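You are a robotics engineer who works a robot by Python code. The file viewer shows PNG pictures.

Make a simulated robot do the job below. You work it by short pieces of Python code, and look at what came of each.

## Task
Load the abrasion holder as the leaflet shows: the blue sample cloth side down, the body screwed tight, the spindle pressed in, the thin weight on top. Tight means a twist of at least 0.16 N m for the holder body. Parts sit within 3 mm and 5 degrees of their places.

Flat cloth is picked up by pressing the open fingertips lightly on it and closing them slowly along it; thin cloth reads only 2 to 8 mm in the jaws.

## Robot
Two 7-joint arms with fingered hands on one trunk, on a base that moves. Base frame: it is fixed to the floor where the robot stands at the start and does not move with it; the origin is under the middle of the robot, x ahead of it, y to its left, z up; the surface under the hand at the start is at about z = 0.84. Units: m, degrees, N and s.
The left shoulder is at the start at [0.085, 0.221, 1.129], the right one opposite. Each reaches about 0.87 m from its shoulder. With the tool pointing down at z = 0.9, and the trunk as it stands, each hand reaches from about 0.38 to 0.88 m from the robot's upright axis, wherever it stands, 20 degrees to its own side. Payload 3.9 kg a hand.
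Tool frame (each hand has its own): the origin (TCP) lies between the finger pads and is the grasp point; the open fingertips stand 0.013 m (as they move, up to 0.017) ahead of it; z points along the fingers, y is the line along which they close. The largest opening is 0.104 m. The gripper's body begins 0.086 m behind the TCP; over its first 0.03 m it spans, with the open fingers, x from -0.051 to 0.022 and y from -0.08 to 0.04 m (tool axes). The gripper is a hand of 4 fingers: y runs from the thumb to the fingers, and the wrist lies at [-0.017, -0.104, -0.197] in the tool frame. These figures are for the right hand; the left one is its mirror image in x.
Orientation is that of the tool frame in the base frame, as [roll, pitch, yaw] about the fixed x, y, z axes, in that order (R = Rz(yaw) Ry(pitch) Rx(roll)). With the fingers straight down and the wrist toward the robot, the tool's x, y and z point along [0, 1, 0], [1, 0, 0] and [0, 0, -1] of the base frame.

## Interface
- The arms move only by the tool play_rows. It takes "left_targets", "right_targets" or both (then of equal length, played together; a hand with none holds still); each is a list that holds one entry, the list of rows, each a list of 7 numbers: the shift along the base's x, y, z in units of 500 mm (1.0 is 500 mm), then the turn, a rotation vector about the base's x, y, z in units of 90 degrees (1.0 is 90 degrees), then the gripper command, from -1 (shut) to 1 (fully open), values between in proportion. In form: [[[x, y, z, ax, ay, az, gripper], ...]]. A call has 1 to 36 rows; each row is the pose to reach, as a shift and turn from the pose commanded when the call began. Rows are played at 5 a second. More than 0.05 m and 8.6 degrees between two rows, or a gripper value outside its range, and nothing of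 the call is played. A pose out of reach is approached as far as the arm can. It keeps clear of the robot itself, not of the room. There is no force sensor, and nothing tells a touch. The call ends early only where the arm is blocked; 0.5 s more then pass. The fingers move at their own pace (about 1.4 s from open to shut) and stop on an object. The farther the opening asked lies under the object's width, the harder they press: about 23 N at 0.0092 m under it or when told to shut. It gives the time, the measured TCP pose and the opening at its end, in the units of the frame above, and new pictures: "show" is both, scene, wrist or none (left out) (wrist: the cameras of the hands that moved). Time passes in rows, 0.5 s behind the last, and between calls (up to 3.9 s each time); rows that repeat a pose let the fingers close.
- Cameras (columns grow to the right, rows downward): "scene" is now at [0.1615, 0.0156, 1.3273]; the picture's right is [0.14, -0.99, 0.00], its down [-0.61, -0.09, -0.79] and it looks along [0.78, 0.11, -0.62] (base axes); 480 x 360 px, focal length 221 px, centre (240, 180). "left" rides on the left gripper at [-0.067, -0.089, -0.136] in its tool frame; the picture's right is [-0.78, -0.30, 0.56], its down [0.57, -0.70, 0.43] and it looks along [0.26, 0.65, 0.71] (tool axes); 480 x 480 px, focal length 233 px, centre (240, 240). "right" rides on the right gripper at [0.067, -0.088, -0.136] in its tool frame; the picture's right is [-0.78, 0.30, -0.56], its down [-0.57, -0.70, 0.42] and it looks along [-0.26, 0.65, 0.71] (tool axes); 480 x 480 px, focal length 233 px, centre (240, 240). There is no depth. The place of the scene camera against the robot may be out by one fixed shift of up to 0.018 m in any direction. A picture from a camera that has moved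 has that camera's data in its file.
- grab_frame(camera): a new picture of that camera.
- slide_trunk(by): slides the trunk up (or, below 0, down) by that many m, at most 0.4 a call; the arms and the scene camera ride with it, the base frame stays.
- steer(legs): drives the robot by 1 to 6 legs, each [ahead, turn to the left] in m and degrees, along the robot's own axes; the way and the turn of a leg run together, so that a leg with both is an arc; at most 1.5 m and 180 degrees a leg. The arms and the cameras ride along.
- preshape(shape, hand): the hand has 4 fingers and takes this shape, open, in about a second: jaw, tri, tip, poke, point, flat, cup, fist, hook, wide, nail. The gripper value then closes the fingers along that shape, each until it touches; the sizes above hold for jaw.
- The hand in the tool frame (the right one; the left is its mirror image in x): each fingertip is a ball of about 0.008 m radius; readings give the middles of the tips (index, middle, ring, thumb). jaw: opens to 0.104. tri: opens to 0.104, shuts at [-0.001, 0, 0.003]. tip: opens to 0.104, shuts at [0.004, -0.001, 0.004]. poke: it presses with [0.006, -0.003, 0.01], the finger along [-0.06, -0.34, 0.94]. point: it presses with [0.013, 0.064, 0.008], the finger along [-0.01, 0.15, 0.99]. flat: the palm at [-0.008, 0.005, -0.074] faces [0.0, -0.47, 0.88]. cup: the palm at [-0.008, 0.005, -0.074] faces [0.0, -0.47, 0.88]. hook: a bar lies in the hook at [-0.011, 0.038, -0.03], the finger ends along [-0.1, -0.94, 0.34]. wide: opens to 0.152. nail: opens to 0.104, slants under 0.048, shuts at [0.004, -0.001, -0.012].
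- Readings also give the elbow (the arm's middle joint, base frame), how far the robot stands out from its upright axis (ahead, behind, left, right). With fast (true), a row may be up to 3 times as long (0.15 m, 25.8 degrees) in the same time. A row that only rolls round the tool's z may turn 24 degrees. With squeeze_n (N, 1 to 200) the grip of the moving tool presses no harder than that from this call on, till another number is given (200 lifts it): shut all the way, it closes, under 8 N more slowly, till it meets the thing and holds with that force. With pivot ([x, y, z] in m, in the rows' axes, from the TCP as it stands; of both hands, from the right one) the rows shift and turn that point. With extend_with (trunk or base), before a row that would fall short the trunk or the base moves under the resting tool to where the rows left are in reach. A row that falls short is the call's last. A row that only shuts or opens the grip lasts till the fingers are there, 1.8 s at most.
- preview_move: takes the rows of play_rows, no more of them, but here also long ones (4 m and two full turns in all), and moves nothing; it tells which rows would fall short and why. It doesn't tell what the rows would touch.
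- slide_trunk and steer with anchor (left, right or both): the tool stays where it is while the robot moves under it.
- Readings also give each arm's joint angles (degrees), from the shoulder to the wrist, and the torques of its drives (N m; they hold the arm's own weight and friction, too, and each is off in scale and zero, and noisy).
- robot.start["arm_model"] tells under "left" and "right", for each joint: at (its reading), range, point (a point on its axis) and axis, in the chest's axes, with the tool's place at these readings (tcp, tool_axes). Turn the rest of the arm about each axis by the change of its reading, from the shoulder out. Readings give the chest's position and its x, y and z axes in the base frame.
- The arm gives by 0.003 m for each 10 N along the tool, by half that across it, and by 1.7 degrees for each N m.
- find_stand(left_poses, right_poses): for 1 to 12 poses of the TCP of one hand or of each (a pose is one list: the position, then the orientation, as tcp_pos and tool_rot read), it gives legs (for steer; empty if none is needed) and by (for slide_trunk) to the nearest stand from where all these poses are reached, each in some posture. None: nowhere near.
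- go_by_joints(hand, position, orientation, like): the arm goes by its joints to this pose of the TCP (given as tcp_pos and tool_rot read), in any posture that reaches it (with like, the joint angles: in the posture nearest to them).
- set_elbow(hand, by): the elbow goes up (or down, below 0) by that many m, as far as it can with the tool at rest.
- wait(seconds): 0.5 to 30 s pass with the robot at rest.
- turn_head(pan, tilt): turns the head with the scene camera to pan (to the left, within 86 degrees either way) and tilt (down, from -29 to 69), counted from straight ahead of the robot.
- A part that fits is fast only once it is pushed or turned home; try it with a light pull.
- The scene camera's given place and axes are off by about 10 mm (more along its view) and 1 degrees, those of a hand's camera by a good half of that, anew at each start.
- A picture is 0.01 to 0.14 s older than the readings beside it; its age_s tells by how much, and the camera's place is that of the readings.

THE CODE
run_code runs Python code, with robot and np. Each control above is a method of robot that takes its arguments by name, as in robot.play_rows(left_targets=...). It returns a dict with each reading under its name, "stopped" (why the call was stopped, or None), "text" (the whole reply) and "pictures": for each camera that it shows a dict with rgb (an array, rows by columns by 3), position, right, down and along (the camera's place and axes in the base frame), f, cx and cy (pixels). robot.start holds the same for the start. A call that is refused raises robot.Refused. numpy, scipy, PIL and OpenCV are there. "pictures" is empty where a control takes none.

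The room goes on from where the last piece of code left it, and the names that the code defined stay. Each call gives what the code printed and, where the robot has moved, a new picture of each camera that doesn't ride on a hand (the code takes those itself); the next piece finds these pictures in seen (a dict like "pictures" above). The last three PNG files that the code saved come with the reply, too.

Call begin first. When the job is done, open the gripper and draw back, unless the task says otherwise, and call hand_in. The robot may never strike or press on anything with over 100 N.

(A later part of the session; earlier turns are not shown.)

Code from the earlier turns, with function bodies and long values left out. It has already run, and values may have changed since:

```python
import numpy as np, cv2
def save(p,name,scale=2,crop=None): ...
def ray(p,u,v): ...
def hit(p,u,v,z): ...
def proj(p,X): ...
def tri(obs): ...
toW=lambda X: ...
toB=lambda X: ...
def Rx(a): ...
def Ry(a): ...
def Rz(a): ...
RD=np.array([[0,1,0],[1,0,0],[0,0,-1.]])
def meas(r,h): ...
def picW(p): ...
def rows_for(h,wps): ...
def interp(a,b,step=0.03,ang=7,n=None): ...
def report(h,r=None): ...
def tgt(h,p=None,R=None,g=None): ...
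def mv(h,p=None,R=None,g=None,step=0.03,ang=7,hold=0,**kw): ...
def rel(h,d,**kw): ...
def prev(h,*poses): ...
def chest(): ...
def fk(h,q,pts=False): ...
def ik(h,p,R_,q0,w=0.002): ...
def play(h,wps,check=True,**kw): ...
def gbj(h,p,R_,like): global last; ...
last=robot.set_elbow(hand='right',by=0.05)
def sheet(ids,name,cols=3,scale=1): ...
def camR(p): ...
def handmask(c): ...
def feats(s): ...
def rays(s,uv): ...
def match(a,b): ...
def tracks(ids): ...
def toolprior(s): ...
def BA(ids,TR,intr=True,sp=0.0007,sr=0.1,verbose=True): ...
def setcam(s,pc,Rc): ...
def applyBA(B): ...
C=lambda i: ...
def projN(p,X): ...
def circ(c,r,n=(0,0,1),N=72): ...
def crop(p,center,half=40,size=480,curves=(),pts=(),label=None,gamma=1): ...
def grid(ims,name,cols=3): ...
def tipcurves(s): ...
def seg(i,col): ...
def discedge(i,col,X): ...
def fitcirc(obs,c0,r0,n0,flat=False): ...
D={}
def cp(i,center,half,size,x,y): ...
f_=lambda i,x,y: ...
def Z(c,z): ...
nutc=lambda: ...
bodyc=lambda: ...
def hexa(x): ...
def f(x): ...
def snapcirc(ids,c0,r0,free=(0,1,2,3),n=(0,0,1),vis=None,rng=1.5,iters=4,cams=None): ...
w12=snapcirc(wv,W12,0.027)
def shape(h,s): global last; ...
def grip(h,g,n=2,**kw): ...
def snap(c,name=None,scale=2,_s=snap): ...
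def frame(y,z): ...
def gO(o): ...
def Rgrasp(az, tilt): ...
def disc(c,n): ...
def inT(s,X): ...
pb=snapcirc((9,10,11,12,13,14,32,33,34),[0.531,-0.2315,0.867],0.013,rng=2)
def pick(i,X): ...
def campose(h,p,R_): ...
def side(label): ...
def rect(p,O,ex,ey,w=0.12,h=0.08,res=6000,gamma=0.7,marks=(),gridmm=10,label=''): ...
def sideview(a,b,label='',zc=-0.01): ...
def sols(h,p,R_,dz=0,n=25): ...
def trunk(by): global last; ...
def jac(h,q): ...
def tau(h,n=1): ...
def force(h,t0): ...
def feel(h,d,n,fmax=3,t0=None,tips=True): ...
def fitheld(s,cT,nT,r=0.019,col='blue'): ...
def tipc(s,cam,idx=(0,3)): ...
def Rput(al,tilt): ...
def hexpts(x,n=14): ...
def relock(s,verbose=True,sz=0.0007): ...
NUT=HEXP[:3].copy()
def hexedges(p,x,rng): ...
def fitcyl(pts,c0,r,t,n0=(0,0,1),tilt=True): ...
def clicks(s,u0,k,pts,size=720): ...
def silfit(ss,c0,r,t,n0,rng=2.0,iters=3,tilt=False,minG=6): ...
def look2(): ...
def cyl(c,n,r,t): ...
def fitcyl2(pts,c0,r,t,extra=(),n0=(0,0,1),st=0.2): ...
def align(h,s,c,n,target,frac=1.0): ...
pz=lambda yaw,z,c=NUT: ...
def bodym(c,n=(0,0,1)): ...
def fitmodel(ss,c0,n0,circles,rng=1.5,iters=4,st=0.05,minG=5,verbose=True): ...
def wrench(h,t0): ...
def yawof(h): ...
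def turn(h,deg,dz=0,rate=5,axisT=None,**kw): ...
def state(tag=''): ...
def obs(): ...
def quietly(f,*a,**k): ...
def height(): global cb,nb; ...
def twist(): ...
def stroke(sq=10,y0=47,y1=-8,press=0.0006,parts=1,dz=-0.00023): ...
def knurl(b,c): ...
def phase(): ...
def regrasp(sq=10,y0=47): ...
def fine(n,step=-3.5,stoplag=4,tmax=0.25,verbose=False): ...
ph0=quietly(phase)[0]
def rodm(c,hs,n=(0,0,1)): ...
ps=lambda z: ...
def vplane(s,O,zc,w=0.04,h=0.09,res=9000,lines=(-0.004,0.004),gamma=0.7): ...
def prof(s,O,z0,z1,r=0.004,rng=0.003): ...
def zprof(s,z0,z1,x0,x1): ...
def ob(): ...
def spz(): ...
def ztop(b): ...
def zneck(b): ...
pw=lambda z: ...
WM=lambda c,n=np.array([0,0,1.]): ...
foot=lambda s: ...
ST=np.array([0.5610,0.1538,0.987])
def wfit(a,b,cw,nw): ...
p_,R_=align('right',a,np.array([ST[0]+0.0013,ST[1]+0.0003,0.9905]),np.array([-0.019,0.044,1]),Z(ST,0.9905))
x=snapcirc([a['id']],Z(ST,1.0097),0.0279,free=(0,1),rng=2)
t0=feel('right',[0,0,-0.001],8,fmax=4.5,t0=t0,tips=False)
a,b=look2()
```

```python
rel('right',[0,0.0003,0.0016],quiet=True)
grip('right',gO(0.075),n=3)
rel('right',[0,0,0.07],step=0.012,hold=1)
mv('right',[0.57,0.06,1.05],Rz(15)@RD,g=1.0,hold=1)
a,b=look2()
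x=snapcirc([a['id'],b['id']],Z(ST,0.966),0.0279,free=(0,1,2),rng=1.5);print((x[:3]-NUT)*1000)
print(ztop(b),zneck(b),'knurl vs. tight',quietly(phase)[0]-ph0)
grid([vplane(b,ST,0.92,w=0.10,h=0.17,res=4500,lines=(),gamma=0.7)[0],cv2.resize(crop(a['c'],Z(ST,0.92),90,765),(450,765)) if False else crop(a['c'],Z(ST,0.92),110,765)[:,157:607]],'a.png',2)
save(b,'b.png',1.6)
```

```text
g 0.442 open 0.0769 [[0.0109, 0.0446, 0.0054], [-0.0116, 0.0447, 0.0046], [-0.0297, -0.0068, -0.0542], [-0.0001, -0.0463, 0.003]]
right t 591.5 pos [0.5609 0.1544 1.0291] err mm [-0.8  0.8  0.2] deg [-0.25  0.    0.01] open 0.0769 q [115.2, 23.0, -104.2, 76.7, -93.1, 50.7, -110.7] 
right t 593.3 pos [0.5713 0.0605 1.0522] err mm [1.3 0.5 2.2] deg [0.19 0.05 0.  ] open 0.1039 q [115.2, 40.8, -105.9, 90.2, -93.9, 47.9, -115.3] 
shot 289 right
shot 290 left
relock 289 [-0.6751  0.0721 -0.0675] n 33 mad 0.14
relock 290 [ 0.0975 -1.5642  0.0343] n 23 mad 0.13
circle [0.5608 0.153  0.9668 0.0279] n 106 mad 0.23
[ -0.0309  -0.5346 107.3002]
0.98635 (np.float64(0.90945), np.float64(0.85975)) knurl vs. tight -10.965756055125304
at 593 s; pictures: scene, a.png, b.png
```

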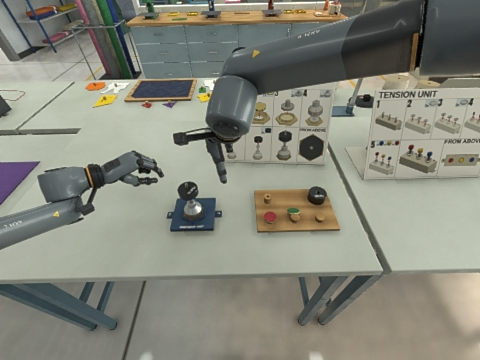

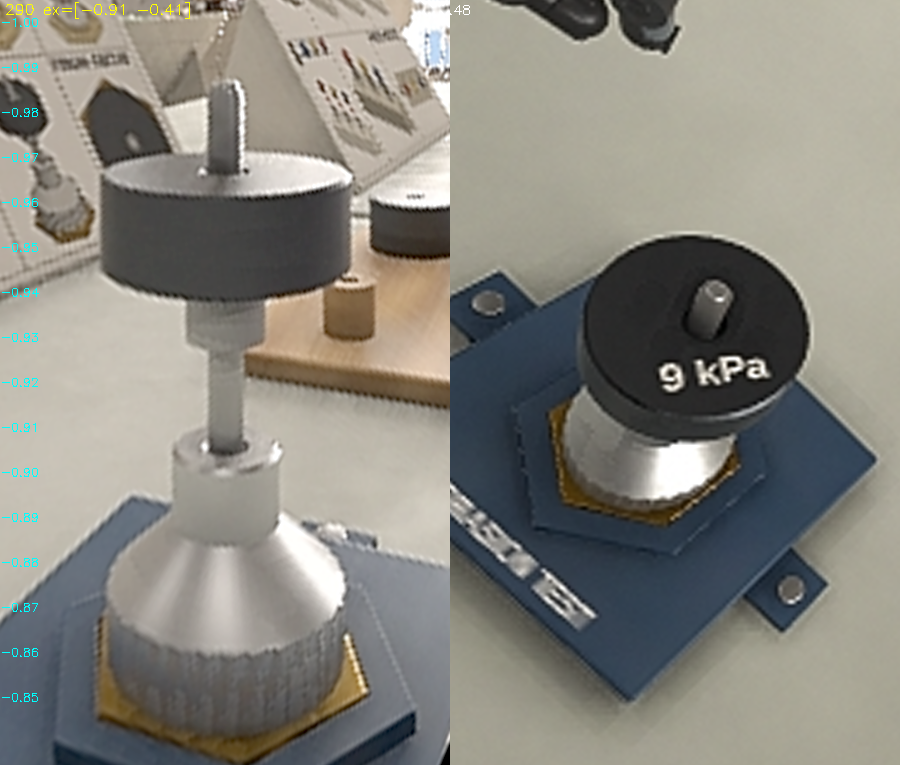

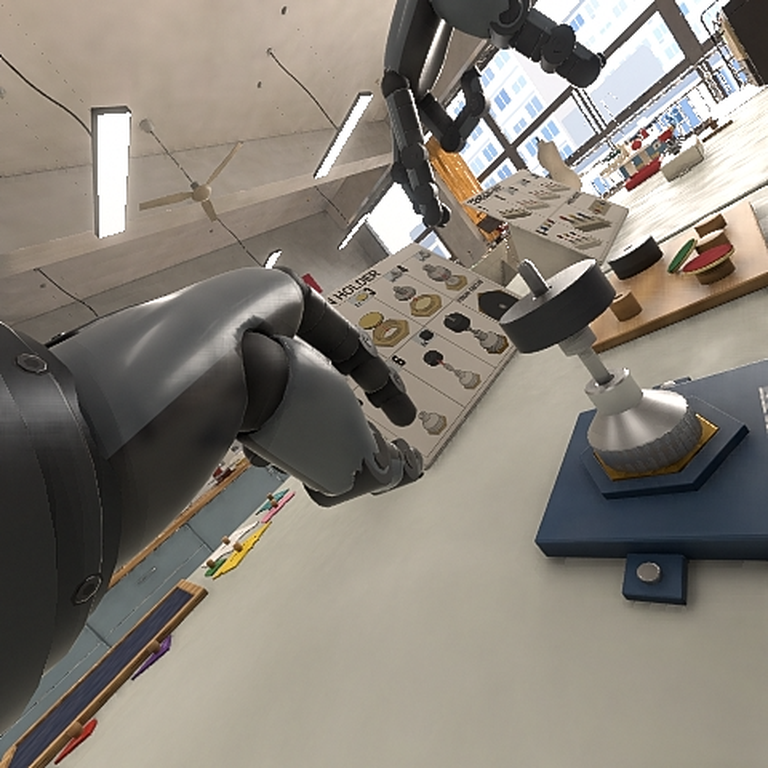

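```python
mv('right',[0.56,-0.18,1.08],Rz(-10)@RD,hold=1);s=snap('right')
mv('left',[0.56,0.36,1.08],Rz(-35)@Ry(-25)@RD)
shape('left','jaw');shape('right','jaw')
mv('right',[0.52,-0.25,1.14],Rz(-15)@RD,hold=1)
l=snap('left');sc=snap('scene')
grid([crop(s['c'],[0.565,-0.16,0.86],110,660,[circ(*D['green'][:3]),circ(*D['red'][:3]),circ(w12[:3],w12[3]),circ(pb[:3],pb[3])]),crop(l['c'],Z(ST,0.91),80,660)],'a.png',2)
save(sc,'b.png',4,(140,140,360,250))
print(last['left_opening'],last['right_opening'])
```

```text
right t 595.8 pos [ 0.562  -0.1805  1.0795] err mm [ 2.  -0.5 -0.5] deg [ 0.2  -0.03  0.1 ] open 0.1039 q [121.7, 76.4, -117.5, 109.5, -98.7, 54.8, -110.2] 
shot 292 right
left t 597.5 pos [0.5601 0.3596 1.0784] err mm [ 0.1 -0.4 -1.6] deg [-0. -0. -0.] open 0.0125 q [38.3, 112.1, -64.0, 109.7, 9.9, 23.6, 80.7] 
right t 601.5 pos [ 0.519  -0.2499  1.1398] err mm [-1.   0.1 -0.2] deg [ 0.14 -0.24  0.3 ] open 0.1039 q [128.5, 95.6, -116.6, 116.7, -96.6, 65.1, -119.4] 
shot 293 left
shot 294 scene
0.1015 0.1039
at 602 s; pictures: scene, a.png, b.png
```

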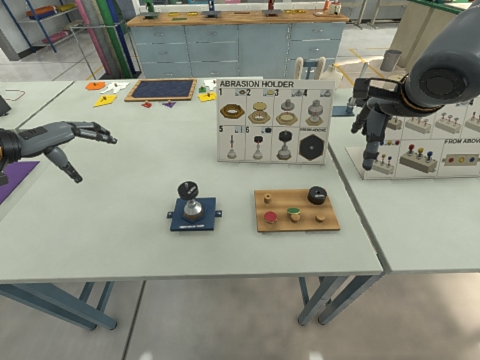

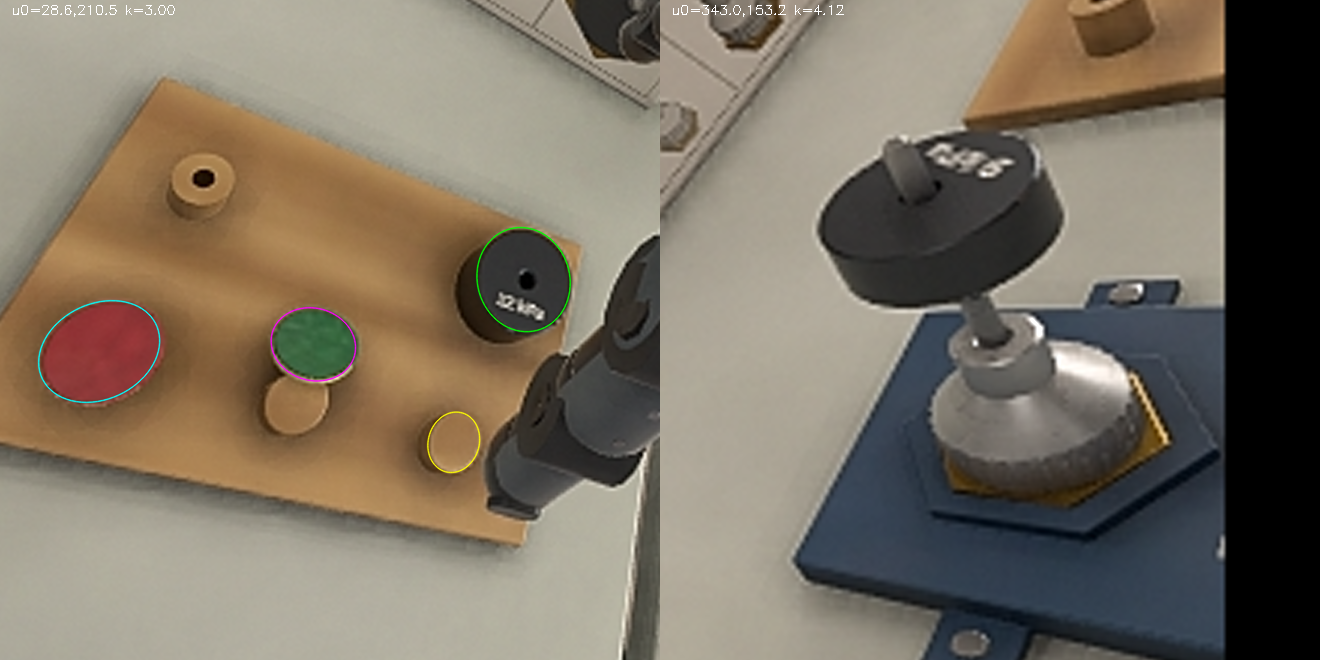

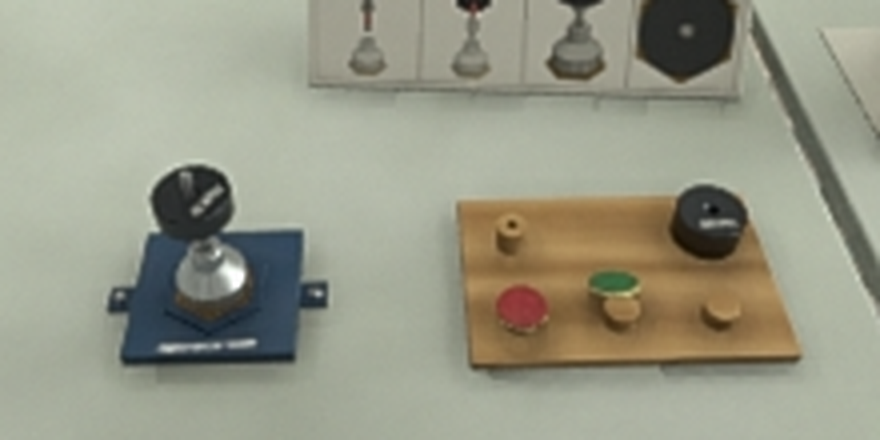

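Request:
hand_in()

```text
Handed in.
```

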